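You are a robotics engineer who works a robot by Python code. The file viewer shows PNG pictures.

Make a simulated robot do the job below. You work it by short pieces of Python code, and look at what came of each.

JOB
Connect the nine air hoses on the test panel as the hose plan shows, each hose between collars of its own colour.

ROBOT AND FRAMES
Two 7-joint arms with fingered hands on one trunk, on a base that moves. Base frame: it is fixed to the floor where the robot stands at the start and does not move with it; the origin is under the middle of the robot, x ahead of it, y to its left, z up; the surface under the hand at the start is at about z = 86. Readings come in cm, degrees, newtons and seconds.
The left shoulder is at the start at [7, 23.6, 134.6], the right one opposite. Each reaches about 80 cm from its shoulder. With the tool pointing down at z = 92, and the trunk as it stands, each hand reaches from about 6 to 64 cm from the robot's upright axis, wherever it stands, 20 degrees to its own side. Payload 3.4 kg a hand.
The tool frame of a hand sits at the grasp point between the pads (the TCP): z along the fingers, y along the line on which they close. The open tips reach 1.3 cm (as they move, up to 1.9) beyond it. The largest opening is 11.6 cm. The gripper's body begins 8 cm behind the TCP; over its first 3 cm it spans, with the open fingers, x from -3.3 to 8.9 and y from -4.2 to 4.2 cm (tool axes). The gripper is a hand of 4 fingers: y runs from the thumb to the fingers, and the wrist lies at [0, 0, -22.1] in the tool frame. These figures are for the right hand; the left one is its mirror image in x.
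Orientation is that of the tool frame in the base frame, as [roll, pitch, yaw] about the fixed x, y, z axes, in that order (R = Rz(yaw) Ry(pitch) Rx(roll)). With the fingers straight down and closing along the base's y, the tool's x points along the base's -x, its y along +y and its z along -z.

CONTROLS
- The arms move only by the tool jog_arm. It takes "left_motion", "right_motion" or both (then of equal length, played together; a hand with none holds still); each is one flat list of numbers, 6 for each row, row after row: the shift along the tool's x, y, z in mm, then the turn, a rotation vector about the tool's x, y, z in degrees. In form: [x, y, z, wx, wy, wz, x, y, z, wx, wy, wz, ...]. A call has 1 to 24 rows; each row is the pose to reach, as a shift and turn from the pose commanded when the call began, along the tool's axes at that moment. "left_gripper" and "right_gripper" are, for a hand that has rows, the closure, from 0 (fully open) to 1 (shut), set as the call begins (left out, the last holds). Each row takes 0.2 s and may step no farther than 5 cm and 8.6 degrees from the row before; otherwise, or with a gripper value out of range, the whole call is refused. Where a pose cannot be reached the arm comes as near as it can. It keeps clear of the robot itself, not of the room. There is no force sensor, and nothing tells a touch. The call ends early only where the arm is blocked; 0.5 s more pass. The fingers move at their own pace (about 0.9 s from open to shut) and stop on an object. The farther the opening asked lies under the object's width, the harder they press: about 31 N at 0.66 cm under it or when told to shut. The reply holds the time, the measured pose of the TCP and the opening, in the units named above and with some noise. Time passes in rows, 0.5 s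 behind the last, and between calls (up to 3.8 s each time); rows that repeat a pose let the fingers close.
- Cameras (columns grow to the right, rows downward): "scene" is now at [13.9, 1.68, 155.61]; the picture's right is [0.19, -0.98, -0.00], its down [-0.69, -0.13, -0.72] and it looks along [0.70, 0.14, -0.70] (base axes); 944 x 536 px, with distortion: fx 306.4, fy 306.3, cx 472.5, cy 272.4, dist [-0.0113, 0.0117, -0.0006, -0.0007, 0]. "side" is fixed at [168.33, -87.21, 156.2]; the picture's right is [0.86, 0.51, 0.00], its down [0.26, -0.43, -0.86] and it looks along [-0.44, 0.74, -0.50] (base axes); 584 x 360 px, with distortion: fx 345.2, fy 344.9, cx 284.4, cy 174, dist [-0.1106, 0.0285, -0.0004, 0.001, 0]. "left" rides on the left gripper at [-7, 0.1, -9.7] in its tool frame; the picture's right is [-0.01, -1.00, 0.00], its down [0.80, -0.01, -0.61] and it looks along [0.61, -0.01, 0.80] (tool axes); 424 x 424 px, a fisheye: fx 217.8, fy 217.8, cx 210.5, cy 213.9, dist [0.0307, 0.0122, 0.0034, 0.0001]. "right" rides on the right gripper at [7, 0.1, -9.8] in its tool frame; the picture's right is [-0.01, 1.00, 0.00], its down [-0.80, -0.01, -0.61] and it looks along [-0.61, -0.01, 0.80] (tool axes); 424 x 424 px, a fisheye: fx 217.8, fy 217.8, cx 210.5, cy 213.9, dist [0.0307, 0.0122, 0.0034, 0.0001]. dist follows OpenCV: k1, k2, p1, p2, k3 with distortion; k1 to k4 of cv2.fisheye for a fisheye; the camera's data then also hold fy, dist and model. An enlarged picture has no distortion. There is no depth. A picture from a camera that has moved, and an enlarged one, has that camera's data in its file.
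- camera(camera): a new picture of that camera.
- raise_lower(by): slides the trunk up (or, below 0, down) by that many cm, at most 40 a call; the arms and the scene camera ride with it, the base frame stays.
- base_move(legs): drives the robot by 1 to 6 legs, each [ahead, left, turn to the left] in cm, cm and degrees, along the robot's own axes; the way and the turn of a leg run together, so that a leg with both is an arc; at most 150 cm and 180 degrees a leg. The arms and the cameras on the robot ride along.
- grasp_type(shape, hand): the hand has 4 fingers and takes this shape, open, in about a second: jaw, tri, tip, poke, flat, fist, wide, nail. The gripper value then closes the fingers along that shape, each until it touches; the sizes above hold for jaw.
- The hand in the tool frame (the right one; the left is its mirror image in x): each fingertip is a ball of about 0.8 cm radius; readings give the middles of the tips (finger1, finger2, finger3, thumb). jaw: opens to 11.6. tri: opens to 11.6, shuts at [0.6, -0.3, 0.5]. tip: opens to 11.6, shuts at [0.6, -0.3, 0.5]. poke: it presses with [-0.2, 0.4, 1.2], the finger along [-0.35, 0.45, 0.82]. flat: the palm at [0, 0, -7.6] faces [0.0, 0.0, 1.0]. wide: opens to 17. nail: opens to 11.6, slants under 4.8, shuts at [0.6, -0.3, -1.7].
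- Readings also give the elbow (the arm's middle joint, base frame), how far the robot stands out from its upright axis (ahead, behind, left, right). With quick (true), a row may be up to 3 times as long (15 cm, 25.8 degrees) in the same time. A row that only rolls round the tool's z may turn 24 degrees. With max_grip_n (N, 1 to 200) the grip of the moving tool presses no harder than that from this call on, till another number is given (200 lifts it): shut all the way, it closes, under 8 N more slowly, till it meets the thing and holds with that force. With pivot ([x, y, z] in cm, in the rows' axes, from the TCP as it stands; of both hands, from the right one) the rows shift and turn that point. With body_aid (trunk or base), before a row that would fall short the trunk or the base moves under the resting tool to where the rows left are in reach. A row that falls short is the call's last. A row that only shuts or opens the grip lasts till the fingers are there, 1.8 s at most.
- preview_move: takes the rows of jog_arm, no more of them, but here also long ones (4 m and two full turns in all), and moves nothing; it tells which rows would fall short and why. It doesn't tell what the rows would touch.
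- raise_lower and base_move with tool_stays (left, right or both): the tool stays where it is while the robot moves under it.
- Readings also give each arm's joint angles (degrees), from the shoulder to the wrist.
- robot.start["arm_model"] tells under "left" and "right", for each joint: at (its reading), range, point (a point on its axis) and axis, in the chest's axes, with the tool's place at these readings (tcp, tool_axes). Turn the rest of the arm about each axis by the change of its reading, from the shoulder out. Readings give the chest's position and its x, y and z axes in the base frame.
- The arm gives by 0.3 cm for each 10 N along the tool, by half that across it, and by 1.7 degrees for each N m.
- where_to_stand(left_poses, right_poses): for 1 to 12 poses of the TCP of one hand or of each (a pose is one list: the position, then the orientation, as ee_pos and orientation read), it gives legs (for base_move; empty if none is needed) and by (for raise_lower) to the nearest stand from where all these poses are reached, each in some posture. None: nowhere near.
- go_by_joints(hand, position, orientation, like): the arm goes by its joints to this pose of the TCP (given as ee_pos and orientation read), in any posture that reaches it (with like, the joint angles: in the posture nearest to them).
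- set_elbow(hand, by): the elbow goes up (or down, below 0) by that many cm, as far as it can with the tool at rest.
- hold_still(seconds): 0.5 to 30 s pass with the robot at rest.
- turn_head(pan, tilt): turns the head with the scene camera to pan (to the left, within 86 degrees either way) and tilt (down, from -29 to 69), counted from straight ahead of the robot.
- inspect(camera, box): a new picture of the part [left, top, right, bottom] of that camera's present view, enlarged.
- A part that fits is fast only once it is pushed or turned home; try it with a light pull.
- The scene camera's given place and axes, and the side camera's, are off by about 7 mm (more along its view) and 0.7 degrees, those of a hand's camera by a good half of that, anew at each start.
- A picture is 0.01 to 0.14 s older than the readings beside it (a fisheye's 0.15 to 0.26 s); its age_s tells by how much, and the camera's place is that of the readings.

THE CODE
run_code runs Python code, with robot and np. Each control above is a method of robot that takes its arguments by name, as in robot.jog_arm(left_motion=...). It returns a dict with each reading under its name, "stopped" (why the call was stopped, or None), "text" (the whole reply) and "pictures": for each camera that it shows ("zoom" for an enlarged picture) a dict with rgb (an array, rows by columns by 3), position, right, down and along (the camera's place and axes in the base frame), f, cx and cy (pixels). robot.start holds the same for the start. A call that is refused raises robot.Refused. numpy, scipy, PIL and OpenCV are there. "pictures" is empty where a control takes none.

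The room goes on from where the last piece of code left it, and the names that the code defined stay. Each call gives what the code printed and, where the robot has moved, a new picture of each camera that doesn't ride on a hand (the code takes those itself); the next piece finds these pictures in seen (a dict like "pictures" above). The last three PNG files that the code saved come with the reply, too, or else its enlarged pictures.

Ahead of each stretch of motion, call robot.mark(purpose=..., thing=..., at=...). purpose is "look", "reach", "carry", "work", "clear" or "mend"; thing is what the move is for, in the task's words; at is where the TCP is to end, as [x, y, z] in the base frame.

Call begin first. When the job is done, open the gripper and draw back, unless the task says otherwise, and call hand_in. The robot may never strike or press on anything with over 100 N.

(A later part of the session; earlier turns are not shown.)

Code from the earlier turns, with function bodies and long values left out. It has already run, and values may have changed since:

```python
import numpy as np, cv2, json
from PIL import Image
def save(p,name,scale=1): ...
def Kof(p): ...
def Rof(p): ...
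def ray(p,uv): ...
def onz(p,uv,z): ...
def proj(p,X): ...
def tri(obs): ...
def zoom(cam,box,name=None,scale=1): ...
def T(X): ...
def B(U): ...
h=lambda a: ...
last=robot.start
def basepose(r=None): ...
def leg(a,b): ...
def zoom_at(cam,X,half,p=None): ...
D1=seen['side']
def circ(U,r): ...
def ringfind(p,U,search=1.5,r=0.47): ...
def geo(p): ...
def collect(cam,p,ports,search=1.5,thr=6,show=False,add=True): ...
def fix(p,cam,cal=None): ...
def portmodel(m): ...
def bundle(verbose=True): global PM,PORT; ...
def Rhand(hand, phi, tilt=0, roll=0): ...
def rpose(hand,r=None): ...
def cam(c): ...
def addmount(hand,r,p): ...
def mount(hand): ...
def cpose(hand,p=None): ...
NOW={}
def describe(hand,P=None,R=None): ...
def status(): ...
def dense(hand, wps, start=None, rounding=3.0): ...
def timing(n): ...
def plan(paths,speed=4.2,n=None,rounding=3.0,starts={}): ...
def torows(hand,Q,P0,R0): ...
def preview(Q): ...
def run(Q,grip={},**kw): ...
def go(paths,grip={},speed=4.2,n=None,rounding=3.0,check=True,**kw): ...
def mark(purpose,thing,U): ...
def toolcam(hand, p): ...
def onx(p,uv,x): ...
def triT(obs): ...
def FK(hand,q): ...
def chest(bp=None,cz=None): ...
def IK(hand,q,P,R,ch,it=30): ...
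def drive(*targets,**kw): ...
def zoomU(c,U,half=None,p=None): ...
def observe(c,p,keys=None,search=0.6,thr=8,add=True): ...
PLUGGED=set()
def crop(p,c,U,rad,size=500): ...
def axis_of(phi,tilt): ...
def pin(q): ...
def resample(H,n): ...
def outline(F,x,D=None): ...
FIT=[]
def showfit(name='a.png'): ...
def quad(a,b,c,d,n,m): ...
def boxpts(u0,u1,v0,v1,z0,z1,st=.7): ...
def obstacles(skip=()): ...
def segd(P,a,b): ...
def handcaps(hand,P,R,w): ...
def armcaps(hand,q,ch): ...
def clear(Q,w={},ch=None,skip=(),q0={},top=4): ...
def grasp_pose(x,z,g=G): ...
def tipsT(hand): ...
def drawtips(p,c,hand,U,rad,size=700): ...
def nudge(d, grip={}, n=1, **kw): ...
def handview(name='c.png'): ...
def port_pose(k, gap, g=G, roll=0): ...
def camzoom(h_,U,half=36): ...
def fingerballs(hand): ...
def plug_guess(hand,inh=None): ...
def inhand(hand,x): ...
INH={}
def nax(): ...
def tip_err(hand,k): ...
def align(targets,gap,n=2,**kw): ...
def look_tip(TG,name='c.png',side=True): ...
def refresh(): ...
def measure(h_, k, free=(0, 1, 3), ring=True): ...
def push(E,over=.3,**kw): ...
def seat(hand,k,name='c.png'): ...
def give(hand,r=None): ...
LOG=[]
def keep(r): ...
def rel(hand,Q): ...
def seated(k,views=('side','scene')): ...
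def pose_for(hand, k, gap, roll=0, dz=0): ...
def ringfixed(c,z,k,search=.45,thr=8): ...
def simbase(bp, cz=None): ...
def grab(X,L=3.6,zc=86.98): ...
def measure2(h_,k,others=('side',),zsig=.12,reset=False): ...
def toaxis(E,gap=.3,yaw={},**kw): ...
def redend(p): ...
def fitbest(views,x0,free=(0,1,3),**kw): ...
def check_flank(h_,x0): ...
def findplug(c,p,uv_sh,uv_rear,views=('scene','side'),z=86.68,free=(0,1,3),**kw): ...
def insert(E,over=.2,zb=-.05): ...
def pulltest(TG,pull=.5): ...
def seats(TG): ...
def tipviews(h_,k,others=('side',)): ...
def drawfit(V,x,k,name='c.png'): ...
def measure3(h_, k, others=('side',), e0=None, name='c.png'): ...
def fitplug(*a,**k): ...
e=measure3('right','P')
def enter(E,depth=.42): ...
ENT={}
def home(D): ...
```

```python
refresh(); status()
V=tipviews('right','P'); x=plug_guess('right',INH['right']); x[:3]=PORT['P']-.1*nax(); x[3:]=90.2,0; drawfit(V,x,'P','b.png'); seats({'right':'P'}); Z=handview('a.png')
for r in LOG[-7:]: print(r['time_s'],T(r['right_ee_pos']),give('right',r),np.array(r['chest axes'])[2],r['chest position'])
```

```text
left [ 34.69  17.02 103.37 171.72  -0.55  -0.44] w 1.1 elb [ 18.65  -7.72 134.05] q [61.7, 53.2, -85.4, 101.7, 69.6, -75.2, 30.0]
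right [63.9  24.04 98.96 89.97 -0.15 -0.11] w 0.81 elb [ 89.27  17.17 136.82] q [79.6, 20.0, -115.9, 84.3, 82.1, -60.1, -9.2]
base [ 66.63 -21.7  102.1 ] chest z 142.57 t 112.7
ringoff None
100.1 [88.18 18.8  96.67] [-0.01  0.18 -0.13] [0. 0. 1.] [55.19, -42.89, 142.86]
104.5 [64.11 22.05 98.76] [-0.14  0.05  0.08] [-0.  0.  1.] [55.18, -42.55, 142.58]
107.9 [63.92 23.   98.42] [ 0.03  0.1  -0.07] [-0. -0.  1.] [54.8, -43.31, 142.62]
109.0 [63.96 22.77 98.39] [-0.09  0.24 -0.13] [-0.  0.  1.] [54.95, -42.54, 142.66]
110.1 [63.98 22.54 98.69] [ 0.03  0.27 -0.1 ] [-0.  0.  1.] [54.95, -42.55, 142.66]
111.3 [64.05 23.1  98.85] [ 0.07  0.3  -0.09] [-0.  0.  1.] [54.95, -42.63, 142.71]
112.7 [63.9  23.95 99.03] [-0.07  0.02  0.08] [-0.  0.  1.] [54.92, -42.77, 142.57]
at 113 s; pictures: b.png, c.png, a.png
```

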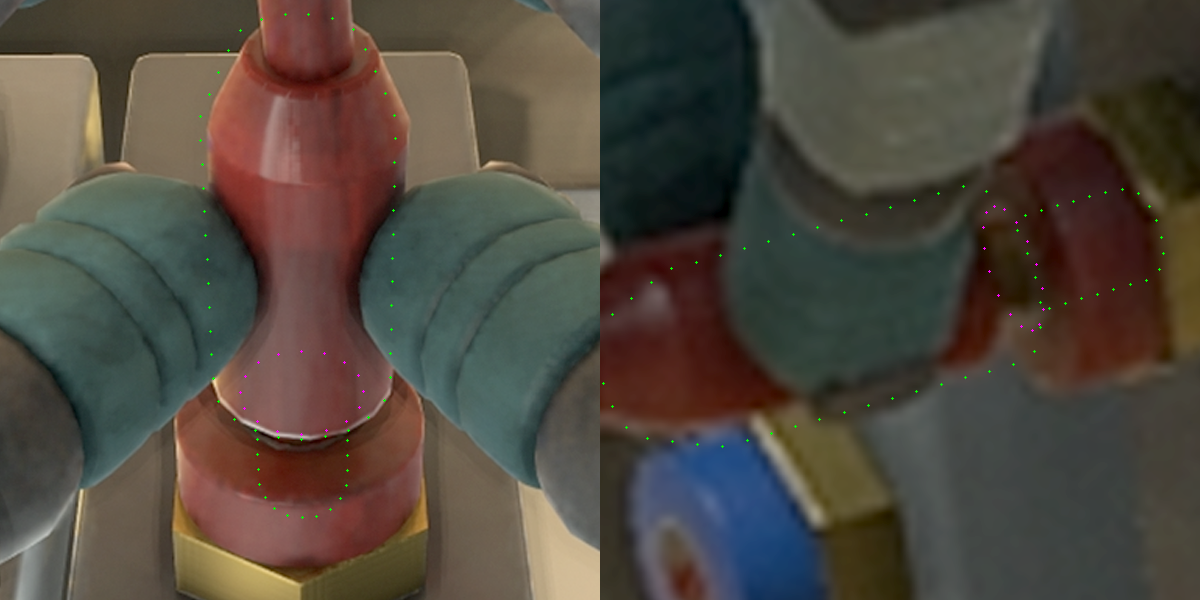

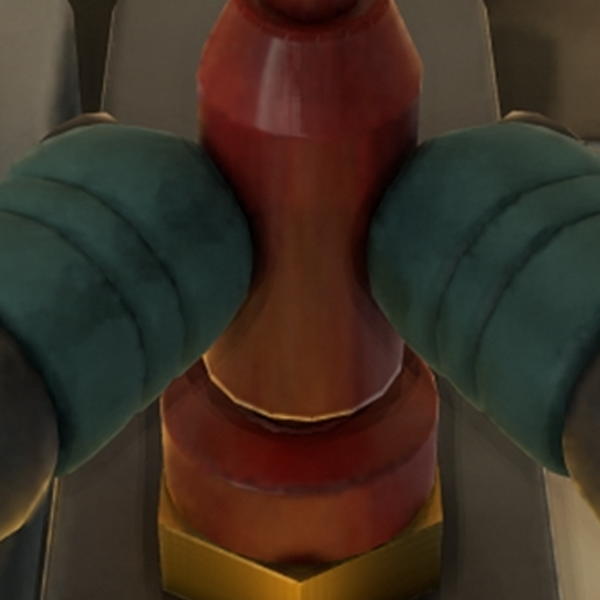

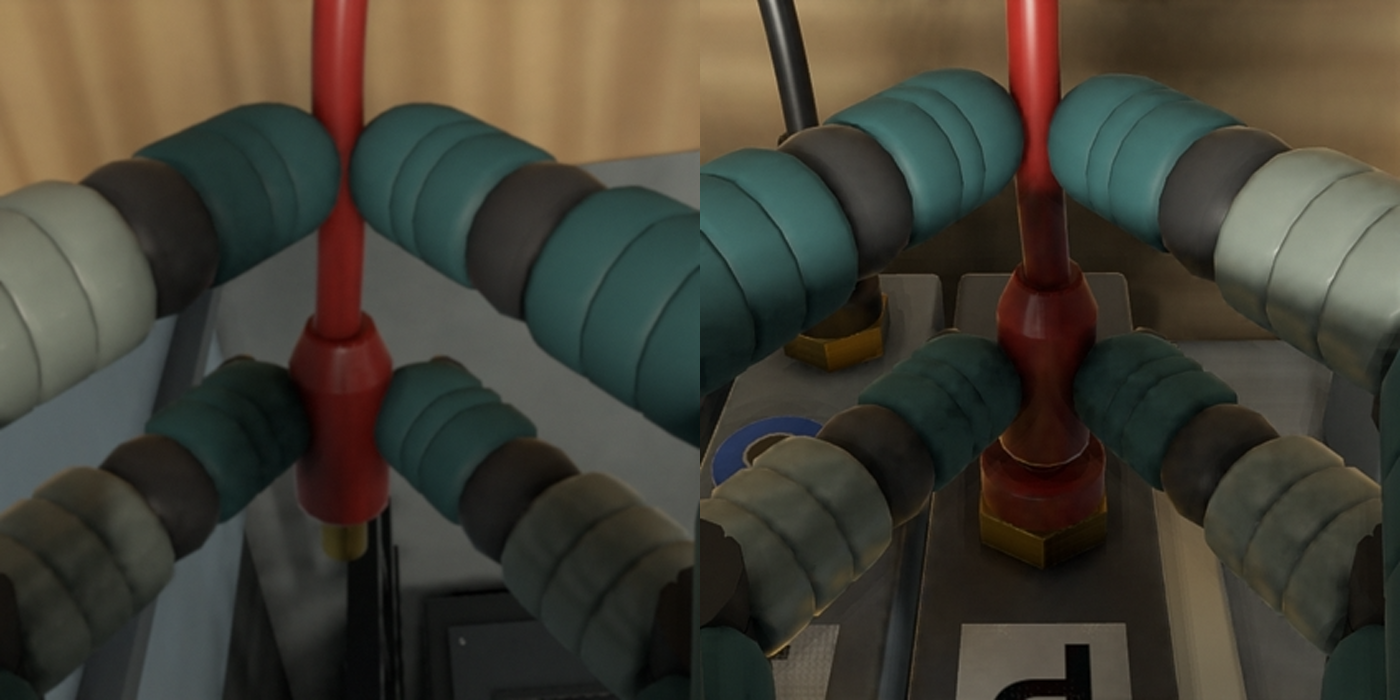

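```python
P0=NOW['right'][0].copy(); n=nax()
nudge({'right':[[0,-.05,-.15],[.03,-.05,-.2],[.05,.15,-.25],[.05,.35,-.28],[.05,.5,-.3]]},grip={'right':1},max_grip_n=200)
print(NOW['right'][0]-P0,last['right_fingertips'],last['chest position']); seats({'right':'P'})
```

```text
[ 0.09  0.45 -0.26] [[1.88, 0.56, 0.29], [-1.93, 1.13, 0.41], [-1.92, -0.97, 0.36], [1.79, -0.69, 0.27]] [54.92, -42.77, 142.58]
at 114 s; pictures: scene, side, c.png
```

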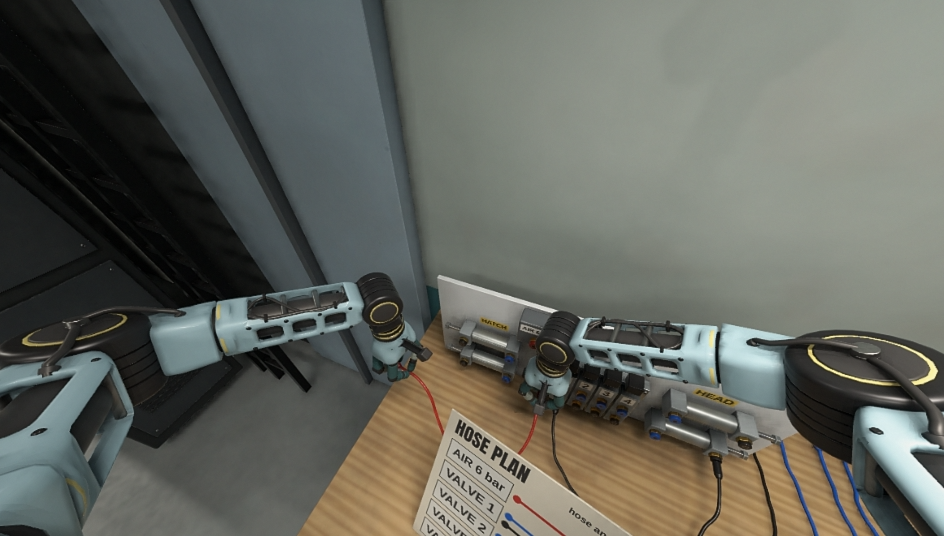

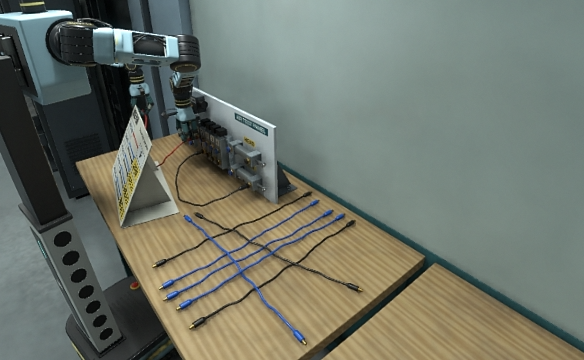

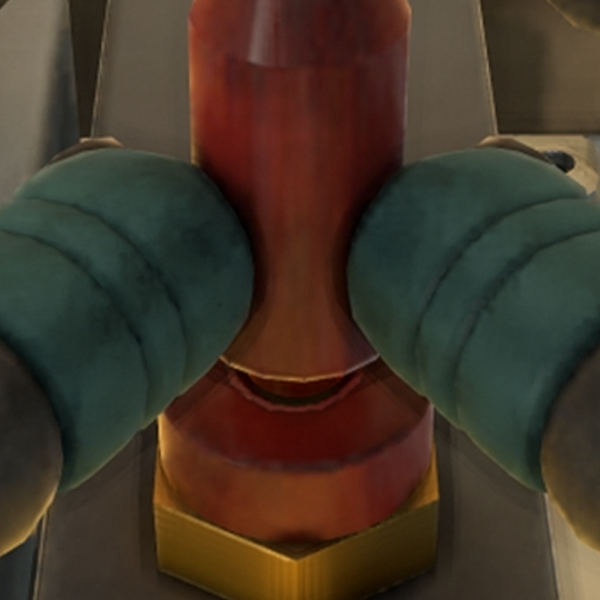

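```python
refresh(); status()
V=tipviews('right','P'); x=plug_guess('right',INH['right']); x[:3]=PORT['P']-.45*nax(); x[3:]=90.2,0; drawfit(V,x,'P','b.png')
U=PORT['P']-2.5*nax()+[0,0,1]; v=crop(zoomU('side',U),'side',U,5,900); Image.fromarray(np.clip((v['rgb']/255.)**.7*255,0,255).astype(np.uint8)).save('c.png'); Z=handview('a.png')
```

```text
left [ 34.69  16.99 103.38 171.72  -0.55  -0.49] w 1.1 elb [ 18.7   -7.57 133.78] q [61.6, 53.3, -85.4, 101.9, 69.5, -75.2, 30.0]
right [63.99 24.52 98.71 89.91  0.16  0.01] w 0.64 elb [ 89.45  17.08 136.51] q [79.1, 19.7, -115.7, 83.0, 82.0, -59.9, -10.0]
base [ 66.62 -21.68 102.1 ] chest z 142.58 t 114.1
ringoff None
at 117 s; pictures: b.png, c.png, a.png
```

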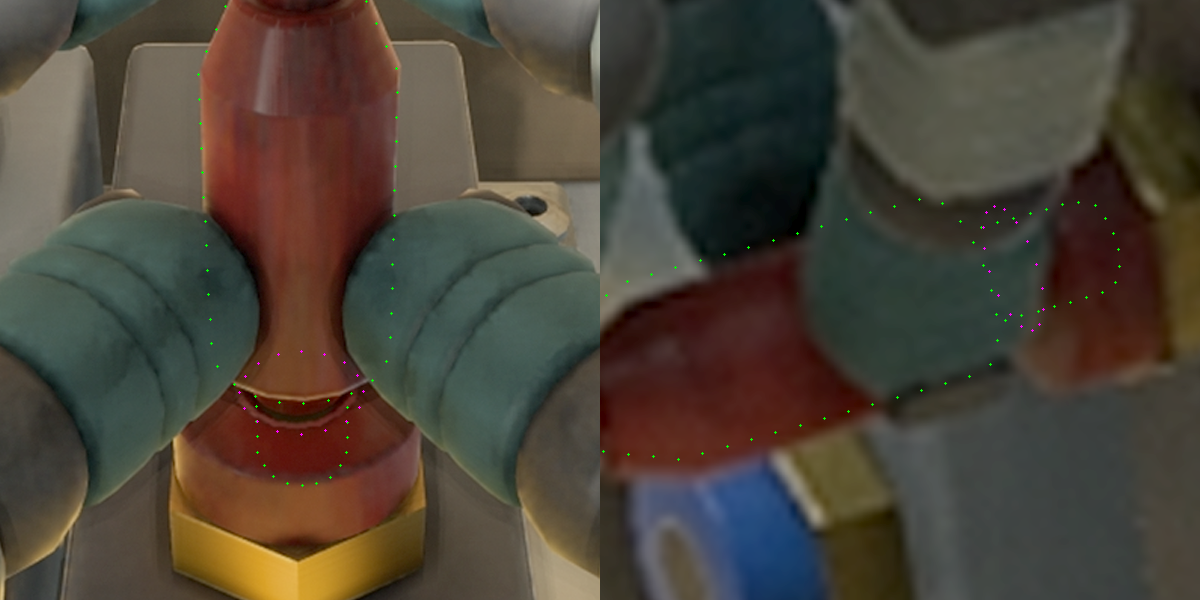

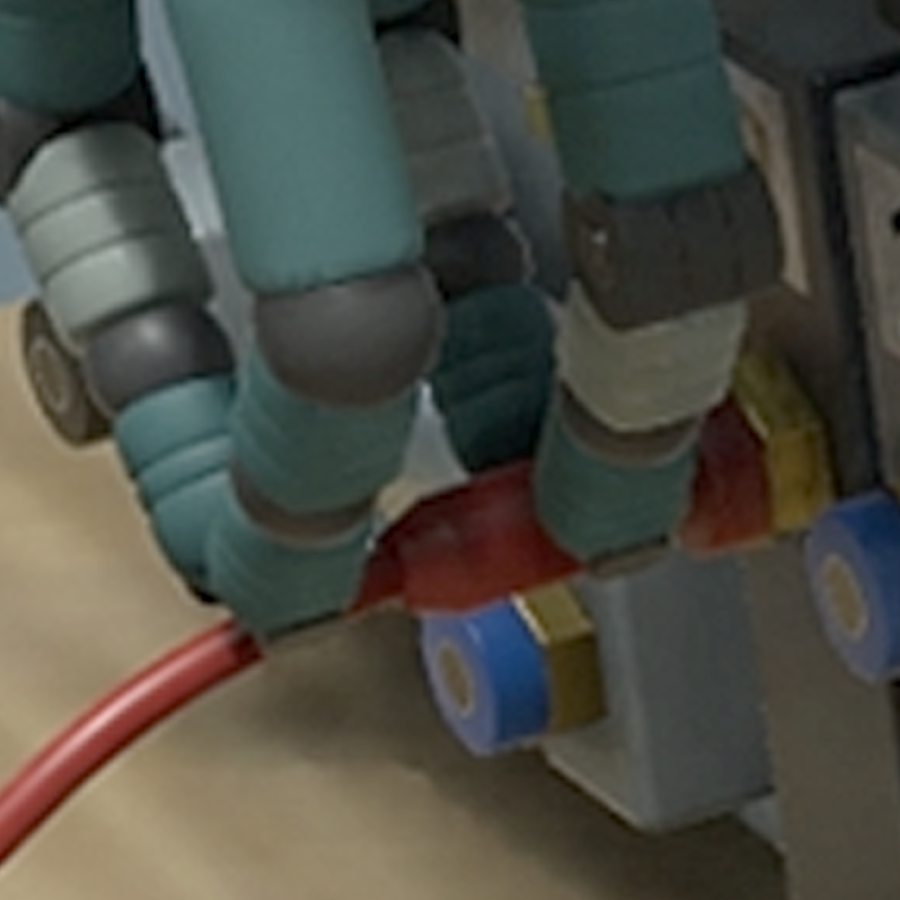

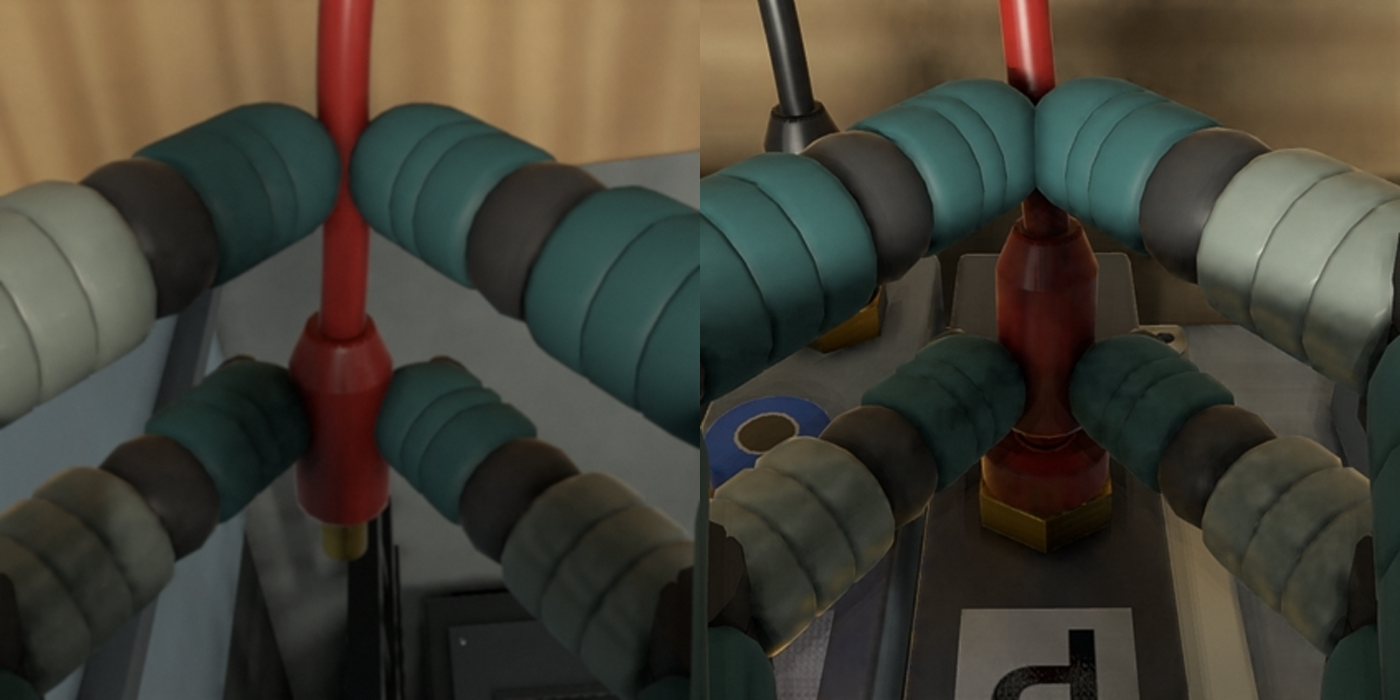

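```python
mark('mend','red hose into P, grip anew',(64,23.3,98.05))
nudge({'right':[[0,-.12,0]]},grip={'right':.845}); print(describe('right'),last['right_fingertips'],last['right_width'])
```

```text
[63.93 24.71 98.48 89.97  0.07  0.05] [[1.91, 1.63, 0.47], [-1.89, 1.68, 0.48], [-1.89, -1.82, 0.5], [1.77, -1.71, 0.53]] 1.66
at 118 s; pictures: scene, side
```

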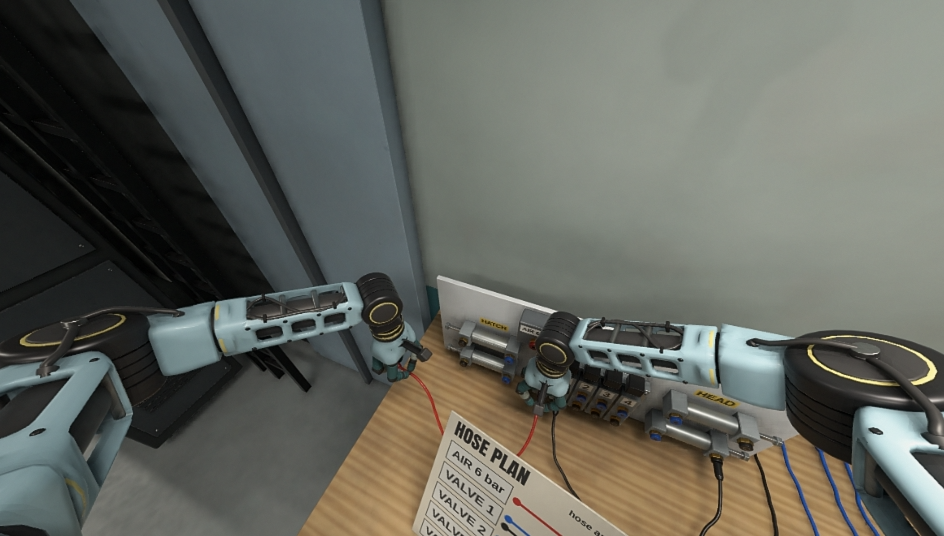

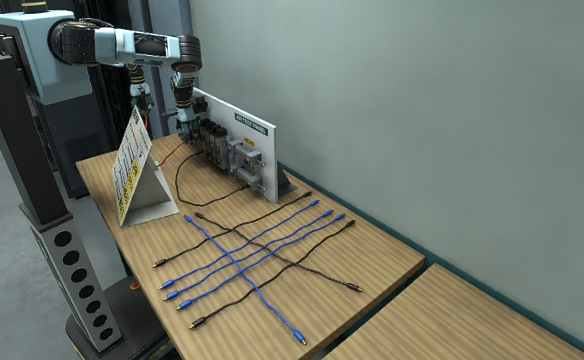

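```python
refresh(); Z=handview('a.png')
V=tipviews('right','P'); x[:3]=PORT['P']-.5*nax(); drawfit(V,x,'P','b.png')
```

```text
ringoff None
at 118 s; pictures: a.png, b.png
```

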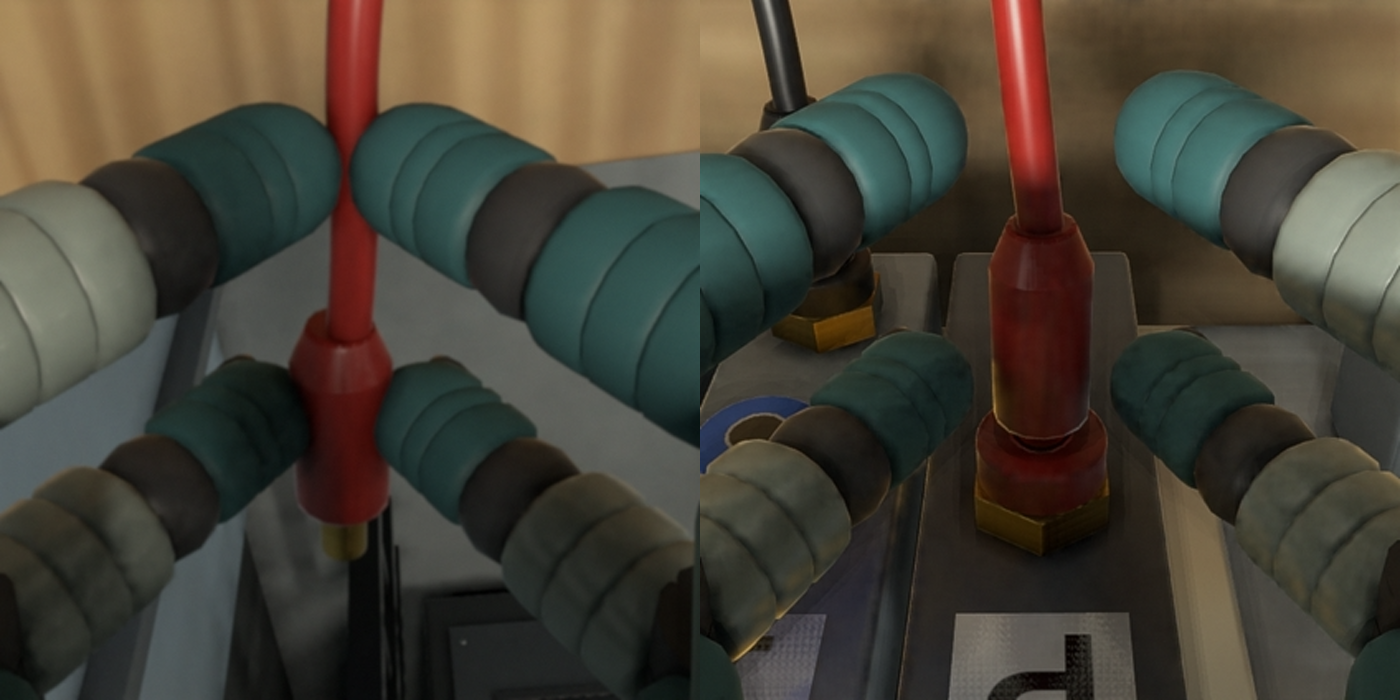

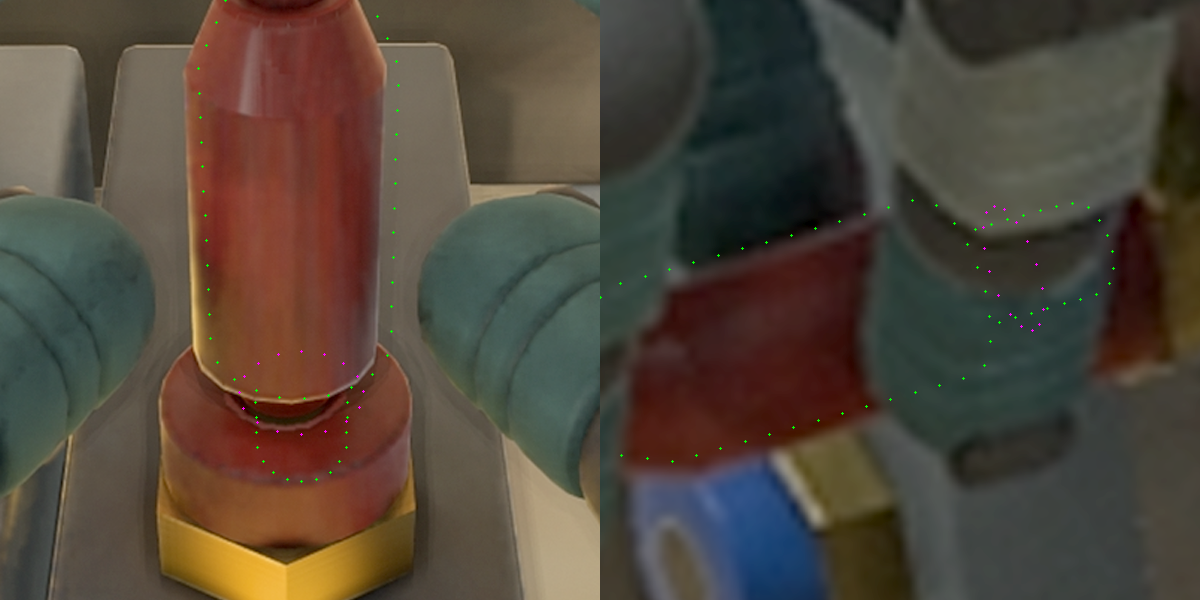

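```python
nudge({'right':[0,-1.45,-.42]},n=2); print(describe('right'))
nudge({'right':[0,0,0]},grip={'right':1}); print(describe('right'),last['right_fingertips'],last['right_width'])
```

```text
[63.99 23.13 98.14 89.97  0.1   0.02]
[64.03 23.15 98.15 89.97  0.02  0.01] [[1.92, 0.6, 0.63], [-1.95, 1.26, 0.48], [-1.93, -1.0, 0.39], [1.96, -0.69, 0.54]] 0.0
at 120 s; pictures: scene, side
```

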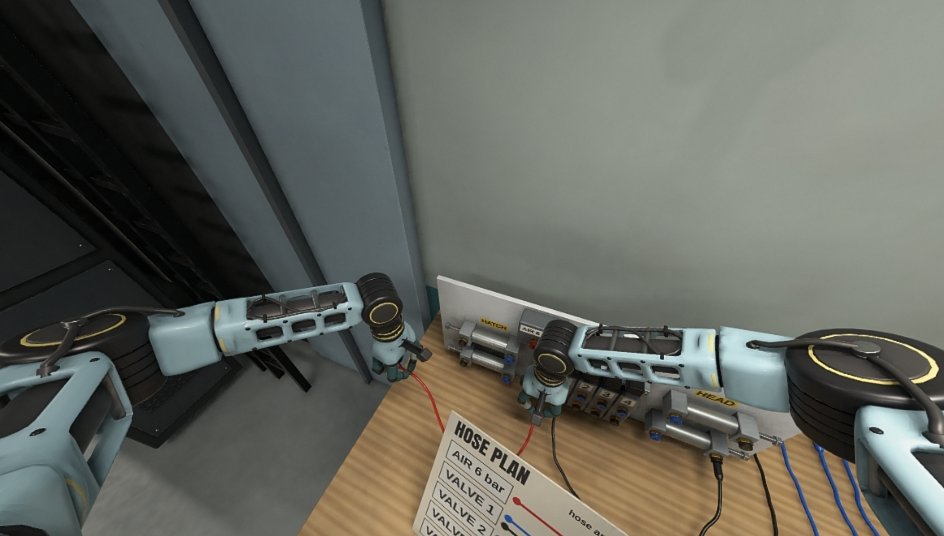

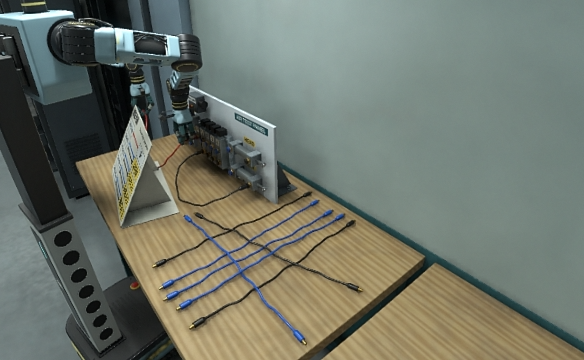

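```python
refresh(); v0=seat('right','P'); c0=np.array(last['chest position'])
U=PORT['P']-2.5*nax()+[0,0,1]; v=crop(zoomU('side',U),'side',U,5,700); Image.fromarray(np.clip((v['rgb']/255.)**.7*255,0,255).astype(np.uint8)).save('b.png')
mark('work','red hose into P',(64,23.7,98.05))
P0=NOW['right'][0].copy()
nudge({'right':[[0,.2,-.02],[0,.4,-.05],[0,.6,-.08],[0,.75,-.1]]}); print(NOW['right'][0]-P0,last['right_fingertips'],last['right_width'],np.array(last['chest position'])-c0)
Image.fromarray(np.hstack([v0['rgb'],seat('right','P')['rgb']])).save('c.png')
```

```text
[ 0.    0.14 -0.03] [[1.85, 0.58, 0.49], [-1.9, 1.26, 0.42], [-1.93, -1.0, 0.39], [1.91, -0.5, 0.51]] 0.0 [-0.13 -0.46 -0.08]
at 122 s; pictures: scene, side, b.png, c.png
```

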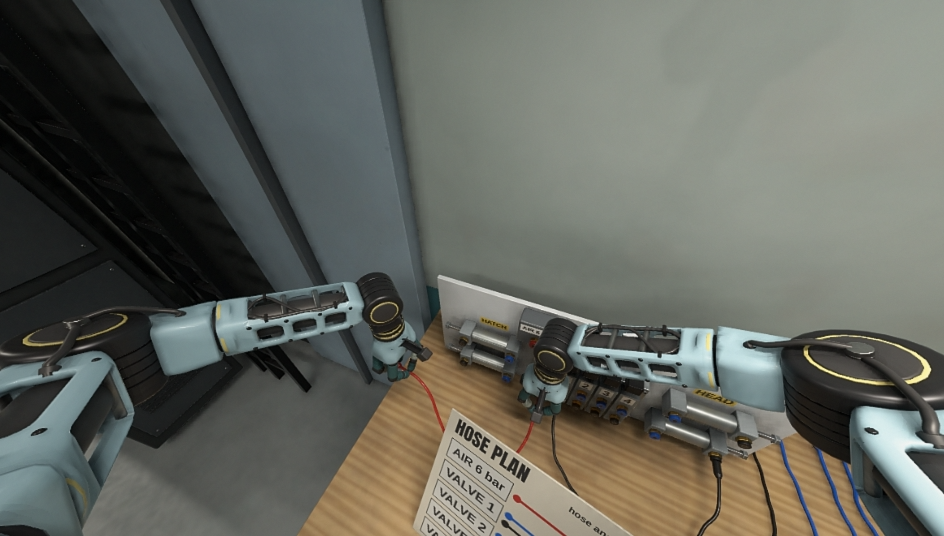

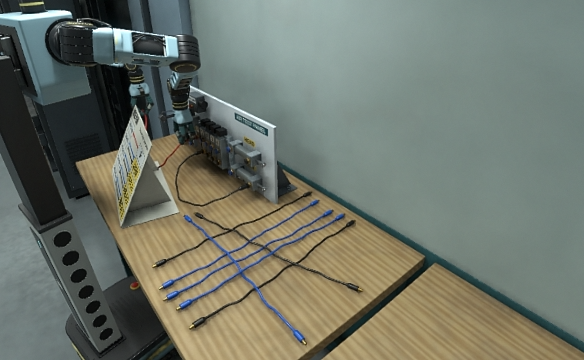

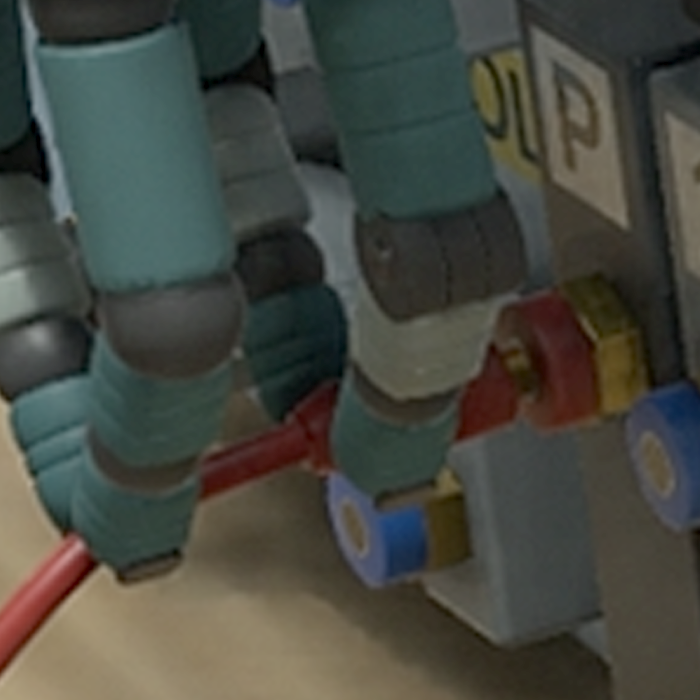

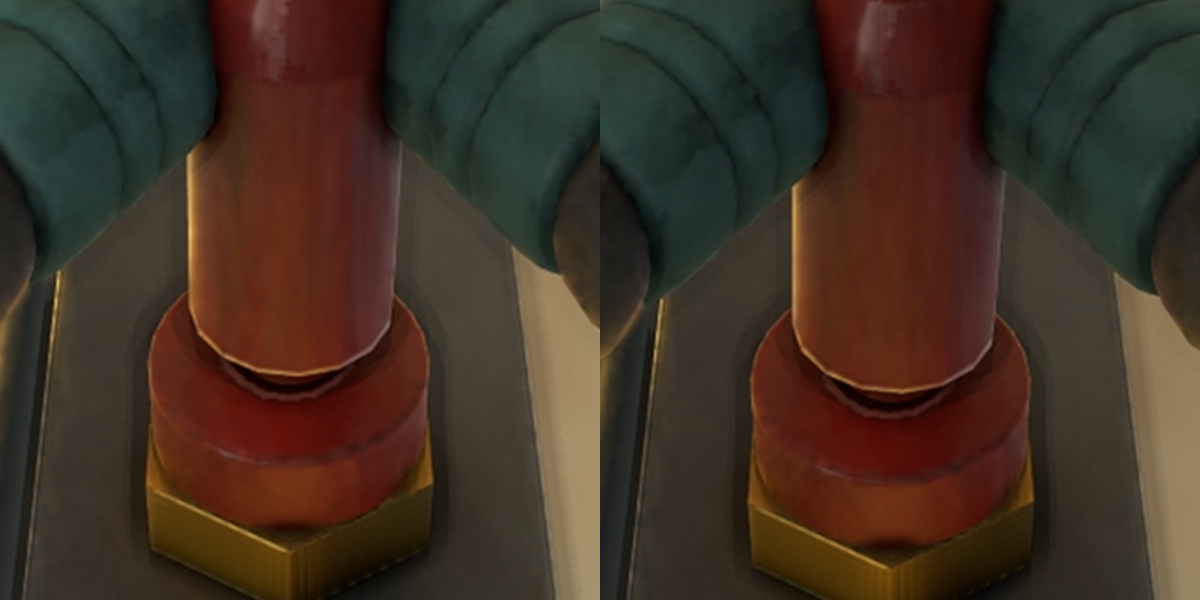

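```python
P0=NOW['right'][0].copy(); v0=seat('right','P')
nudge({'right':[[0,0,.1],[.03,0,.2],[.05,0,.28]]}); print(NOW['right'][0]-P0,last['right_fingertips'],last['right_width'],np.array(last['chest position'])-c0)
Image.fromarray(np.hstack([v0['rgb'],seat('right','P')['rgb']])).save('c.png')
V=tipviews('right','P'); x[:3]=PORT['P']-.45*nax(); drawfit(V,x,'P','b.png')
```

```text
[0.07 0.31 0.14] [[1.85, 0.58, 0.49], [-1.9, 1.26, 0.42], [-1.93, -1.0, 0.39], [1.91, -0.5, 0.51]] 0.0 [-0.23 -0.25 -0.04]
ringoff None
at 123 s; pictures: scene, side, c.png, b.png
```

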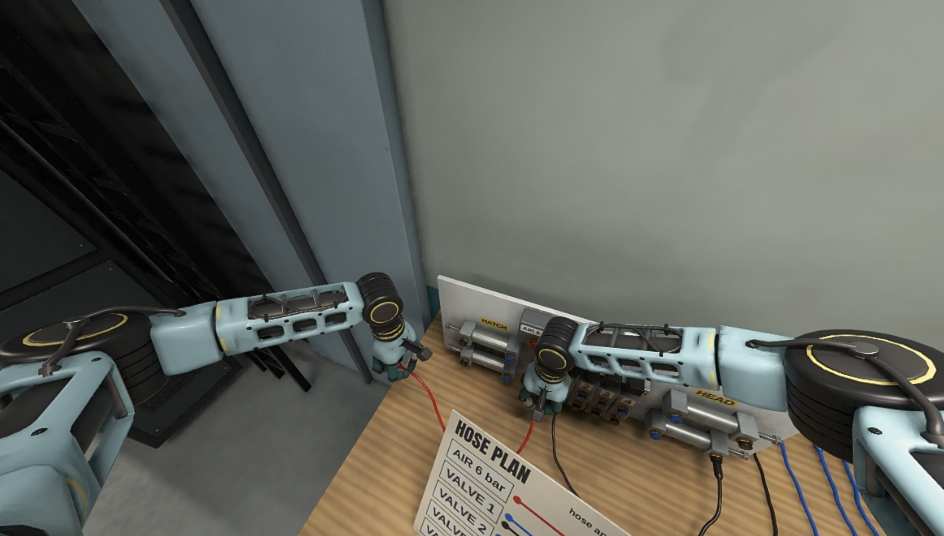

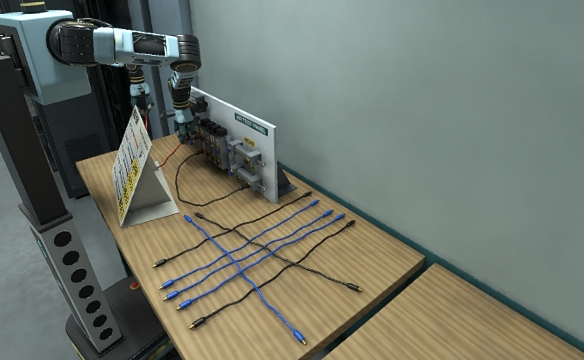

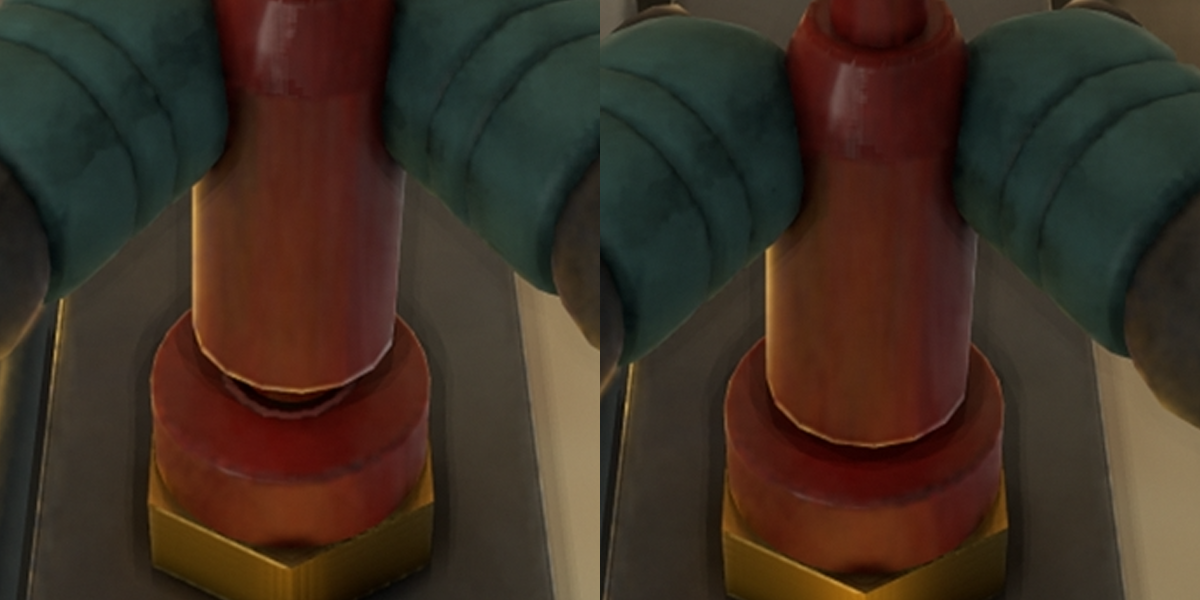

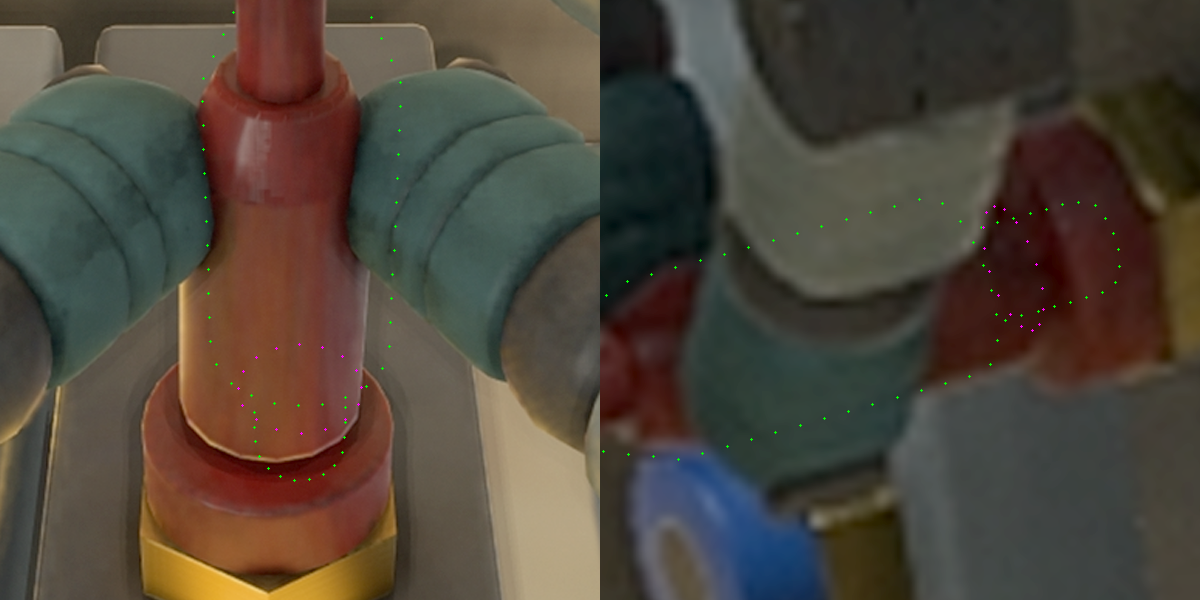

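```python
P0=NOW['right'][0].copy(); v0=seat('right','P')
nudge({'right':[[0,.15,0],[0,-.3,0],[0,-.65,0]]}); print(NOW['right'][0]-P0,last['right_fingertips'],np.array(last['chest position'])-c0)
Image.fromarray(np.hstack([v0['rgb'],seat('right','P')['rgb']])).save('c.png')
```

```text
[-0.03 -0.03  0.08] [[1.85, 0.58, 0.49], [-1.9, 1.26, 0.42], [-1.93, -1.0, 0.39], [1.91, -0.5, 0.51]] [-0.02  0.2  -0.11]
at 124 s; pictures: scene, side, c.png
```

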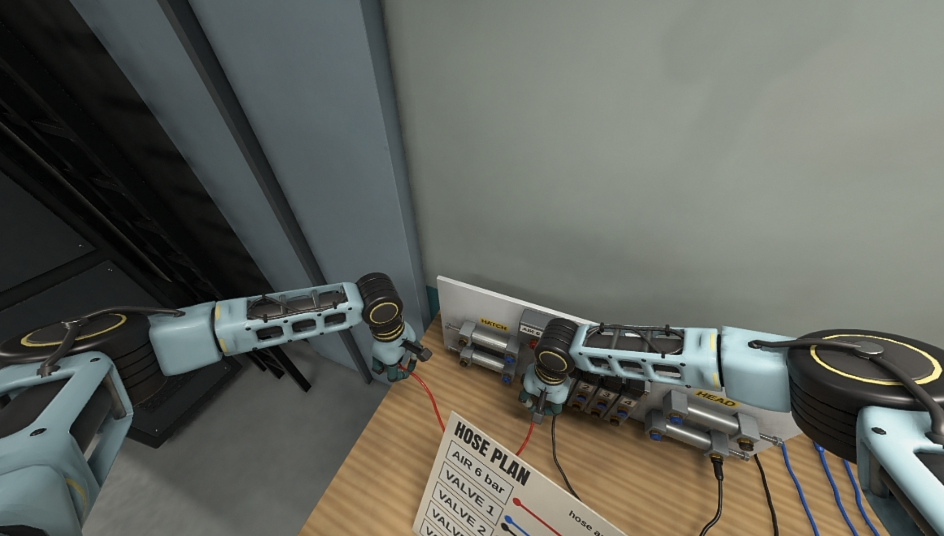

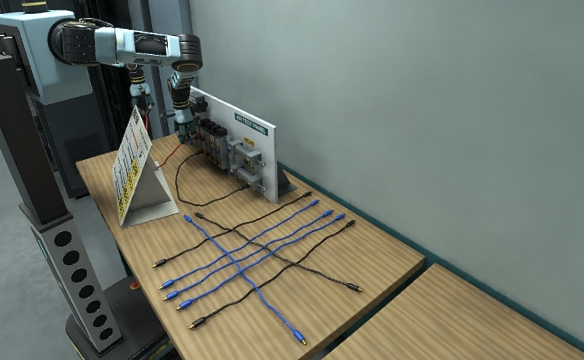

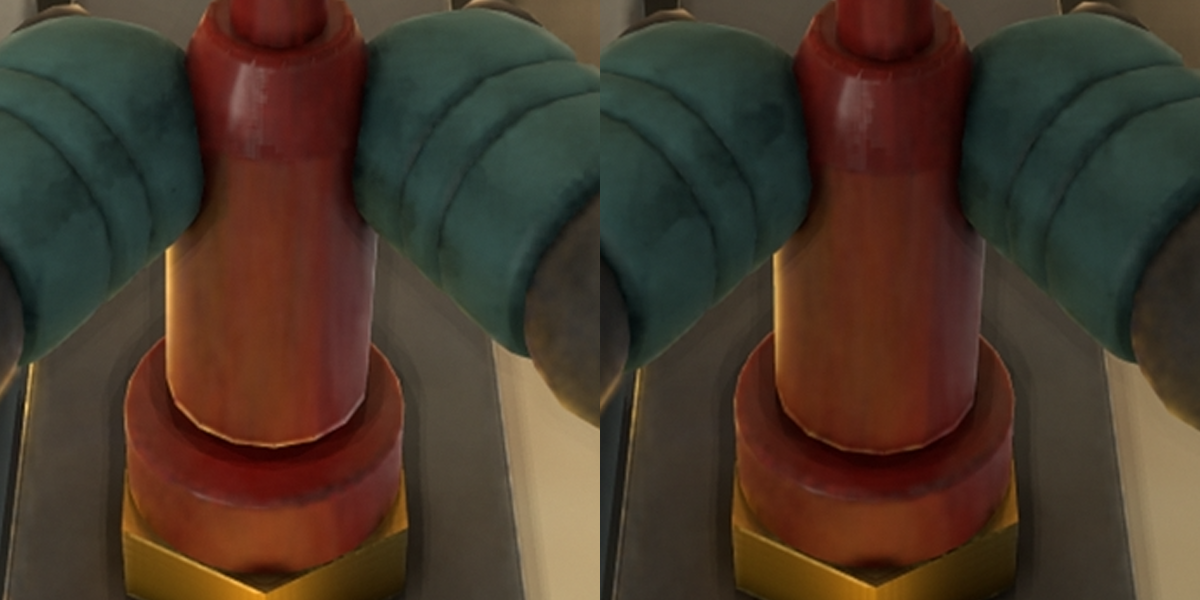

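```python
PLUGGED.add('P')
def sightline(U,poses,qs,c='side',ch=None):
    o=T(fix(D1,'side')['position']); S=o+(np.array(U)-o)*np.linspace(.3,.93,120)[:,None]; out={}
    for h_,x in poses.items():
        caps=handcaps(h_,np.array(x[:3]),Rhand(h_,*x[3:]),2)+armcaps(h_,qs[h_],ch or chest())
        out[h_]=min((round(float(segd(S,a,b).min()-r),1),nm) for nm,a,b,r in caps)
    return out
mark('clear','red hose at P',(88,19,103))
nudge({'right':[[0,.25,0]]},grip={'right':.82})
INH['left']=(np.array([3.6,.1,.78]),np.array([1.,0,0]))
pl=pose_for('left','AIR',1.0)
paths={'right':[(64.2,22.6,103,90),(72,20,105,90),(92,21,102,90)],'left':[(37,17,107,165),(48,19.5,111,125),np.r_[pl[:3]-1.2*nax(),92],pl]}
Q=plan(paths); qs=clear(Q,w={'left':1,'right':2.1},top=5); print(preview(Q)); print(sightline(PORT['AIR'],{h_:Q[h_][-1] for h_ in Q},qs))
```

```text
right/tip/P 0.6@0; right/tip/1b 2.0@0; right/palm/AIR 2.2@0; right/link/AIR 2.9@1; right/link/valves 3.0@0; right/cam/sign 5.7@3; left/link/sign 5.9@8; both// 15.8@1 | n 13
every row is in reach
left fingertips at the last pose, as now bent (base frame): [[64.1, -1.0, 110.2], [65.8, 2.4, 110.0], [63.6, 3.2, 110.0], [62.6, -0.5, 110.1]]
right fingertips at the last pose, as now bent (base frame): [[91.4, -12.8, 101.4], [92.6, -9.2, 101.5], [95.9, -10.4, 101.5], [94.7, -13.9, 101.4]]
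{'right': (1.4, 'wrist'), 'left': (3.0, 'link')}
at 124 s; pictures: scene, side
```

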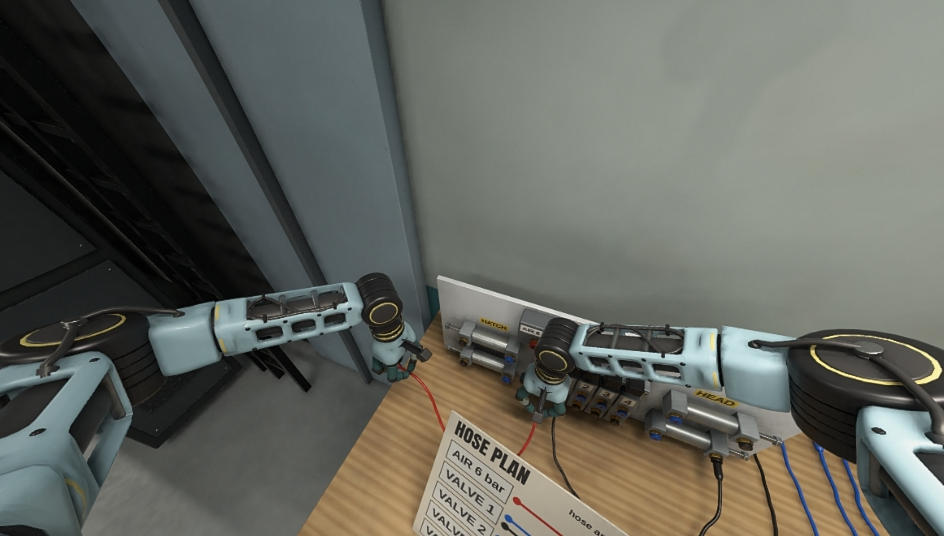

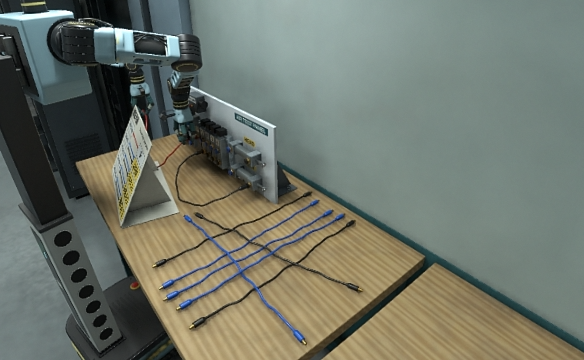

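```python
paths['right'][-1]=(99,21,103,90)
Q=plan(paths); qs=clear(Q,w={'left':1,'right':2.1},top=3); print(sightline(PORT['AIR'],{h_:Q[h_][-1] for h_ in Q},qs))
mark('carry','red hose to AIR',pl)
go(paths); status(); print(last['left_fingertips'])
```

```text
right/tip/P 0.8@0; right/tip/1b 2.2@0; right/palm/AIR 2.2@0; right/cam/sign 5.7@3; left/link/sign 5.9@8; both// 16.2@1 | n 13
{'right': (2.0, 'fore'), 'left': (3.0, 'link')}
{"left joints allow a turn about the tool's z of": [140.0, -230.0], "right joints allow a turn about the tool's z of": [220.0, -120.0]}
left [ 59.81  23.14 110.41  90.3   -0.18  -0.14] w 1.1 elb [ 34.63   5.92 135.33] q [73.8, 9.7, -88.8, 82.7, 74.5, -86.4, -28.5]
right [ 98.91  21.37 102.95  90.01   0.04   0.06] w 2.12 elb [113.62  -0.25 141.04] q [86.6, 87.0, -119.8, 112.3, 75.8, -59.6, -48.7]
base [ 66.63 -21.69 102.1 ] chest z 142.76 t 128.5
[[-1.9, 0.69, 0.17], [1.94, 1.14, 0.4], [1.93, -1.17, 0.42], [-1.95, -0.92, 0.35]]
at 129 s; pictures: scene, side
```

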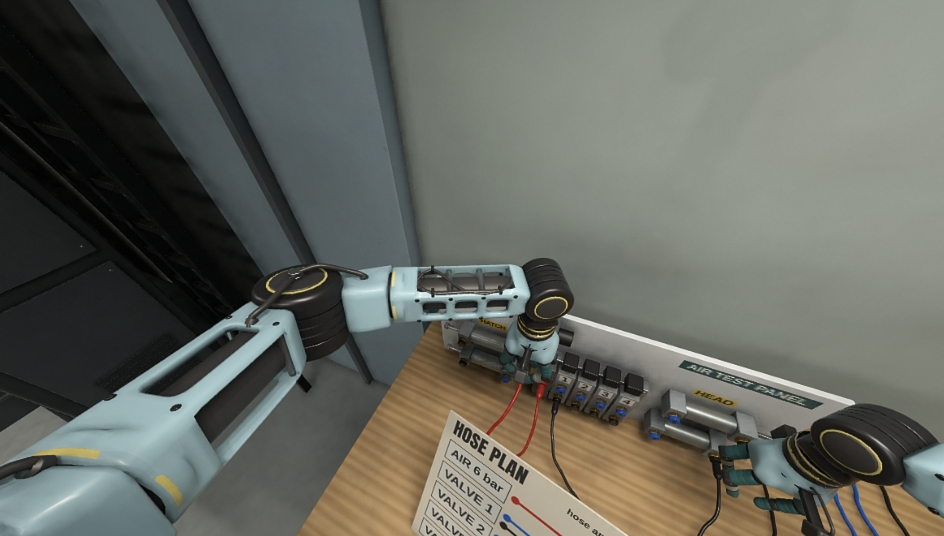

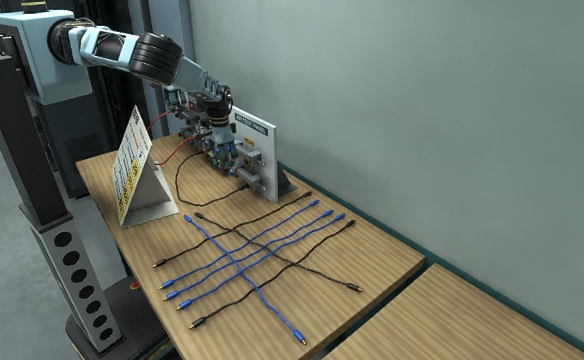

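```python
refresh(); e=measure2('left','AIR'); FIT.clear()
V=tipviews('left','AIR'); x=plug_guess('left',INH['left']); x[:3]=PORT['AIR']+e-1.2*axis_of(*x[3:]); drawfit(V,x,'AIR','c.png')
zoom('side',[130,85,250,190],'b.png',1.5)
```

```text
left AIR err [ 0.01 -0.89  0.07] (hand cam only [-0.02 -0.77 -0.07] ) yaw 0.8 tilt 0.3 fit 0.29 ringoff [0.05 0.06 0.07] inhand [3.38 0.15 0.65]
ringoff [0.05 0.06 0.07]
at 129 s; pictures: c.png, b.png
```

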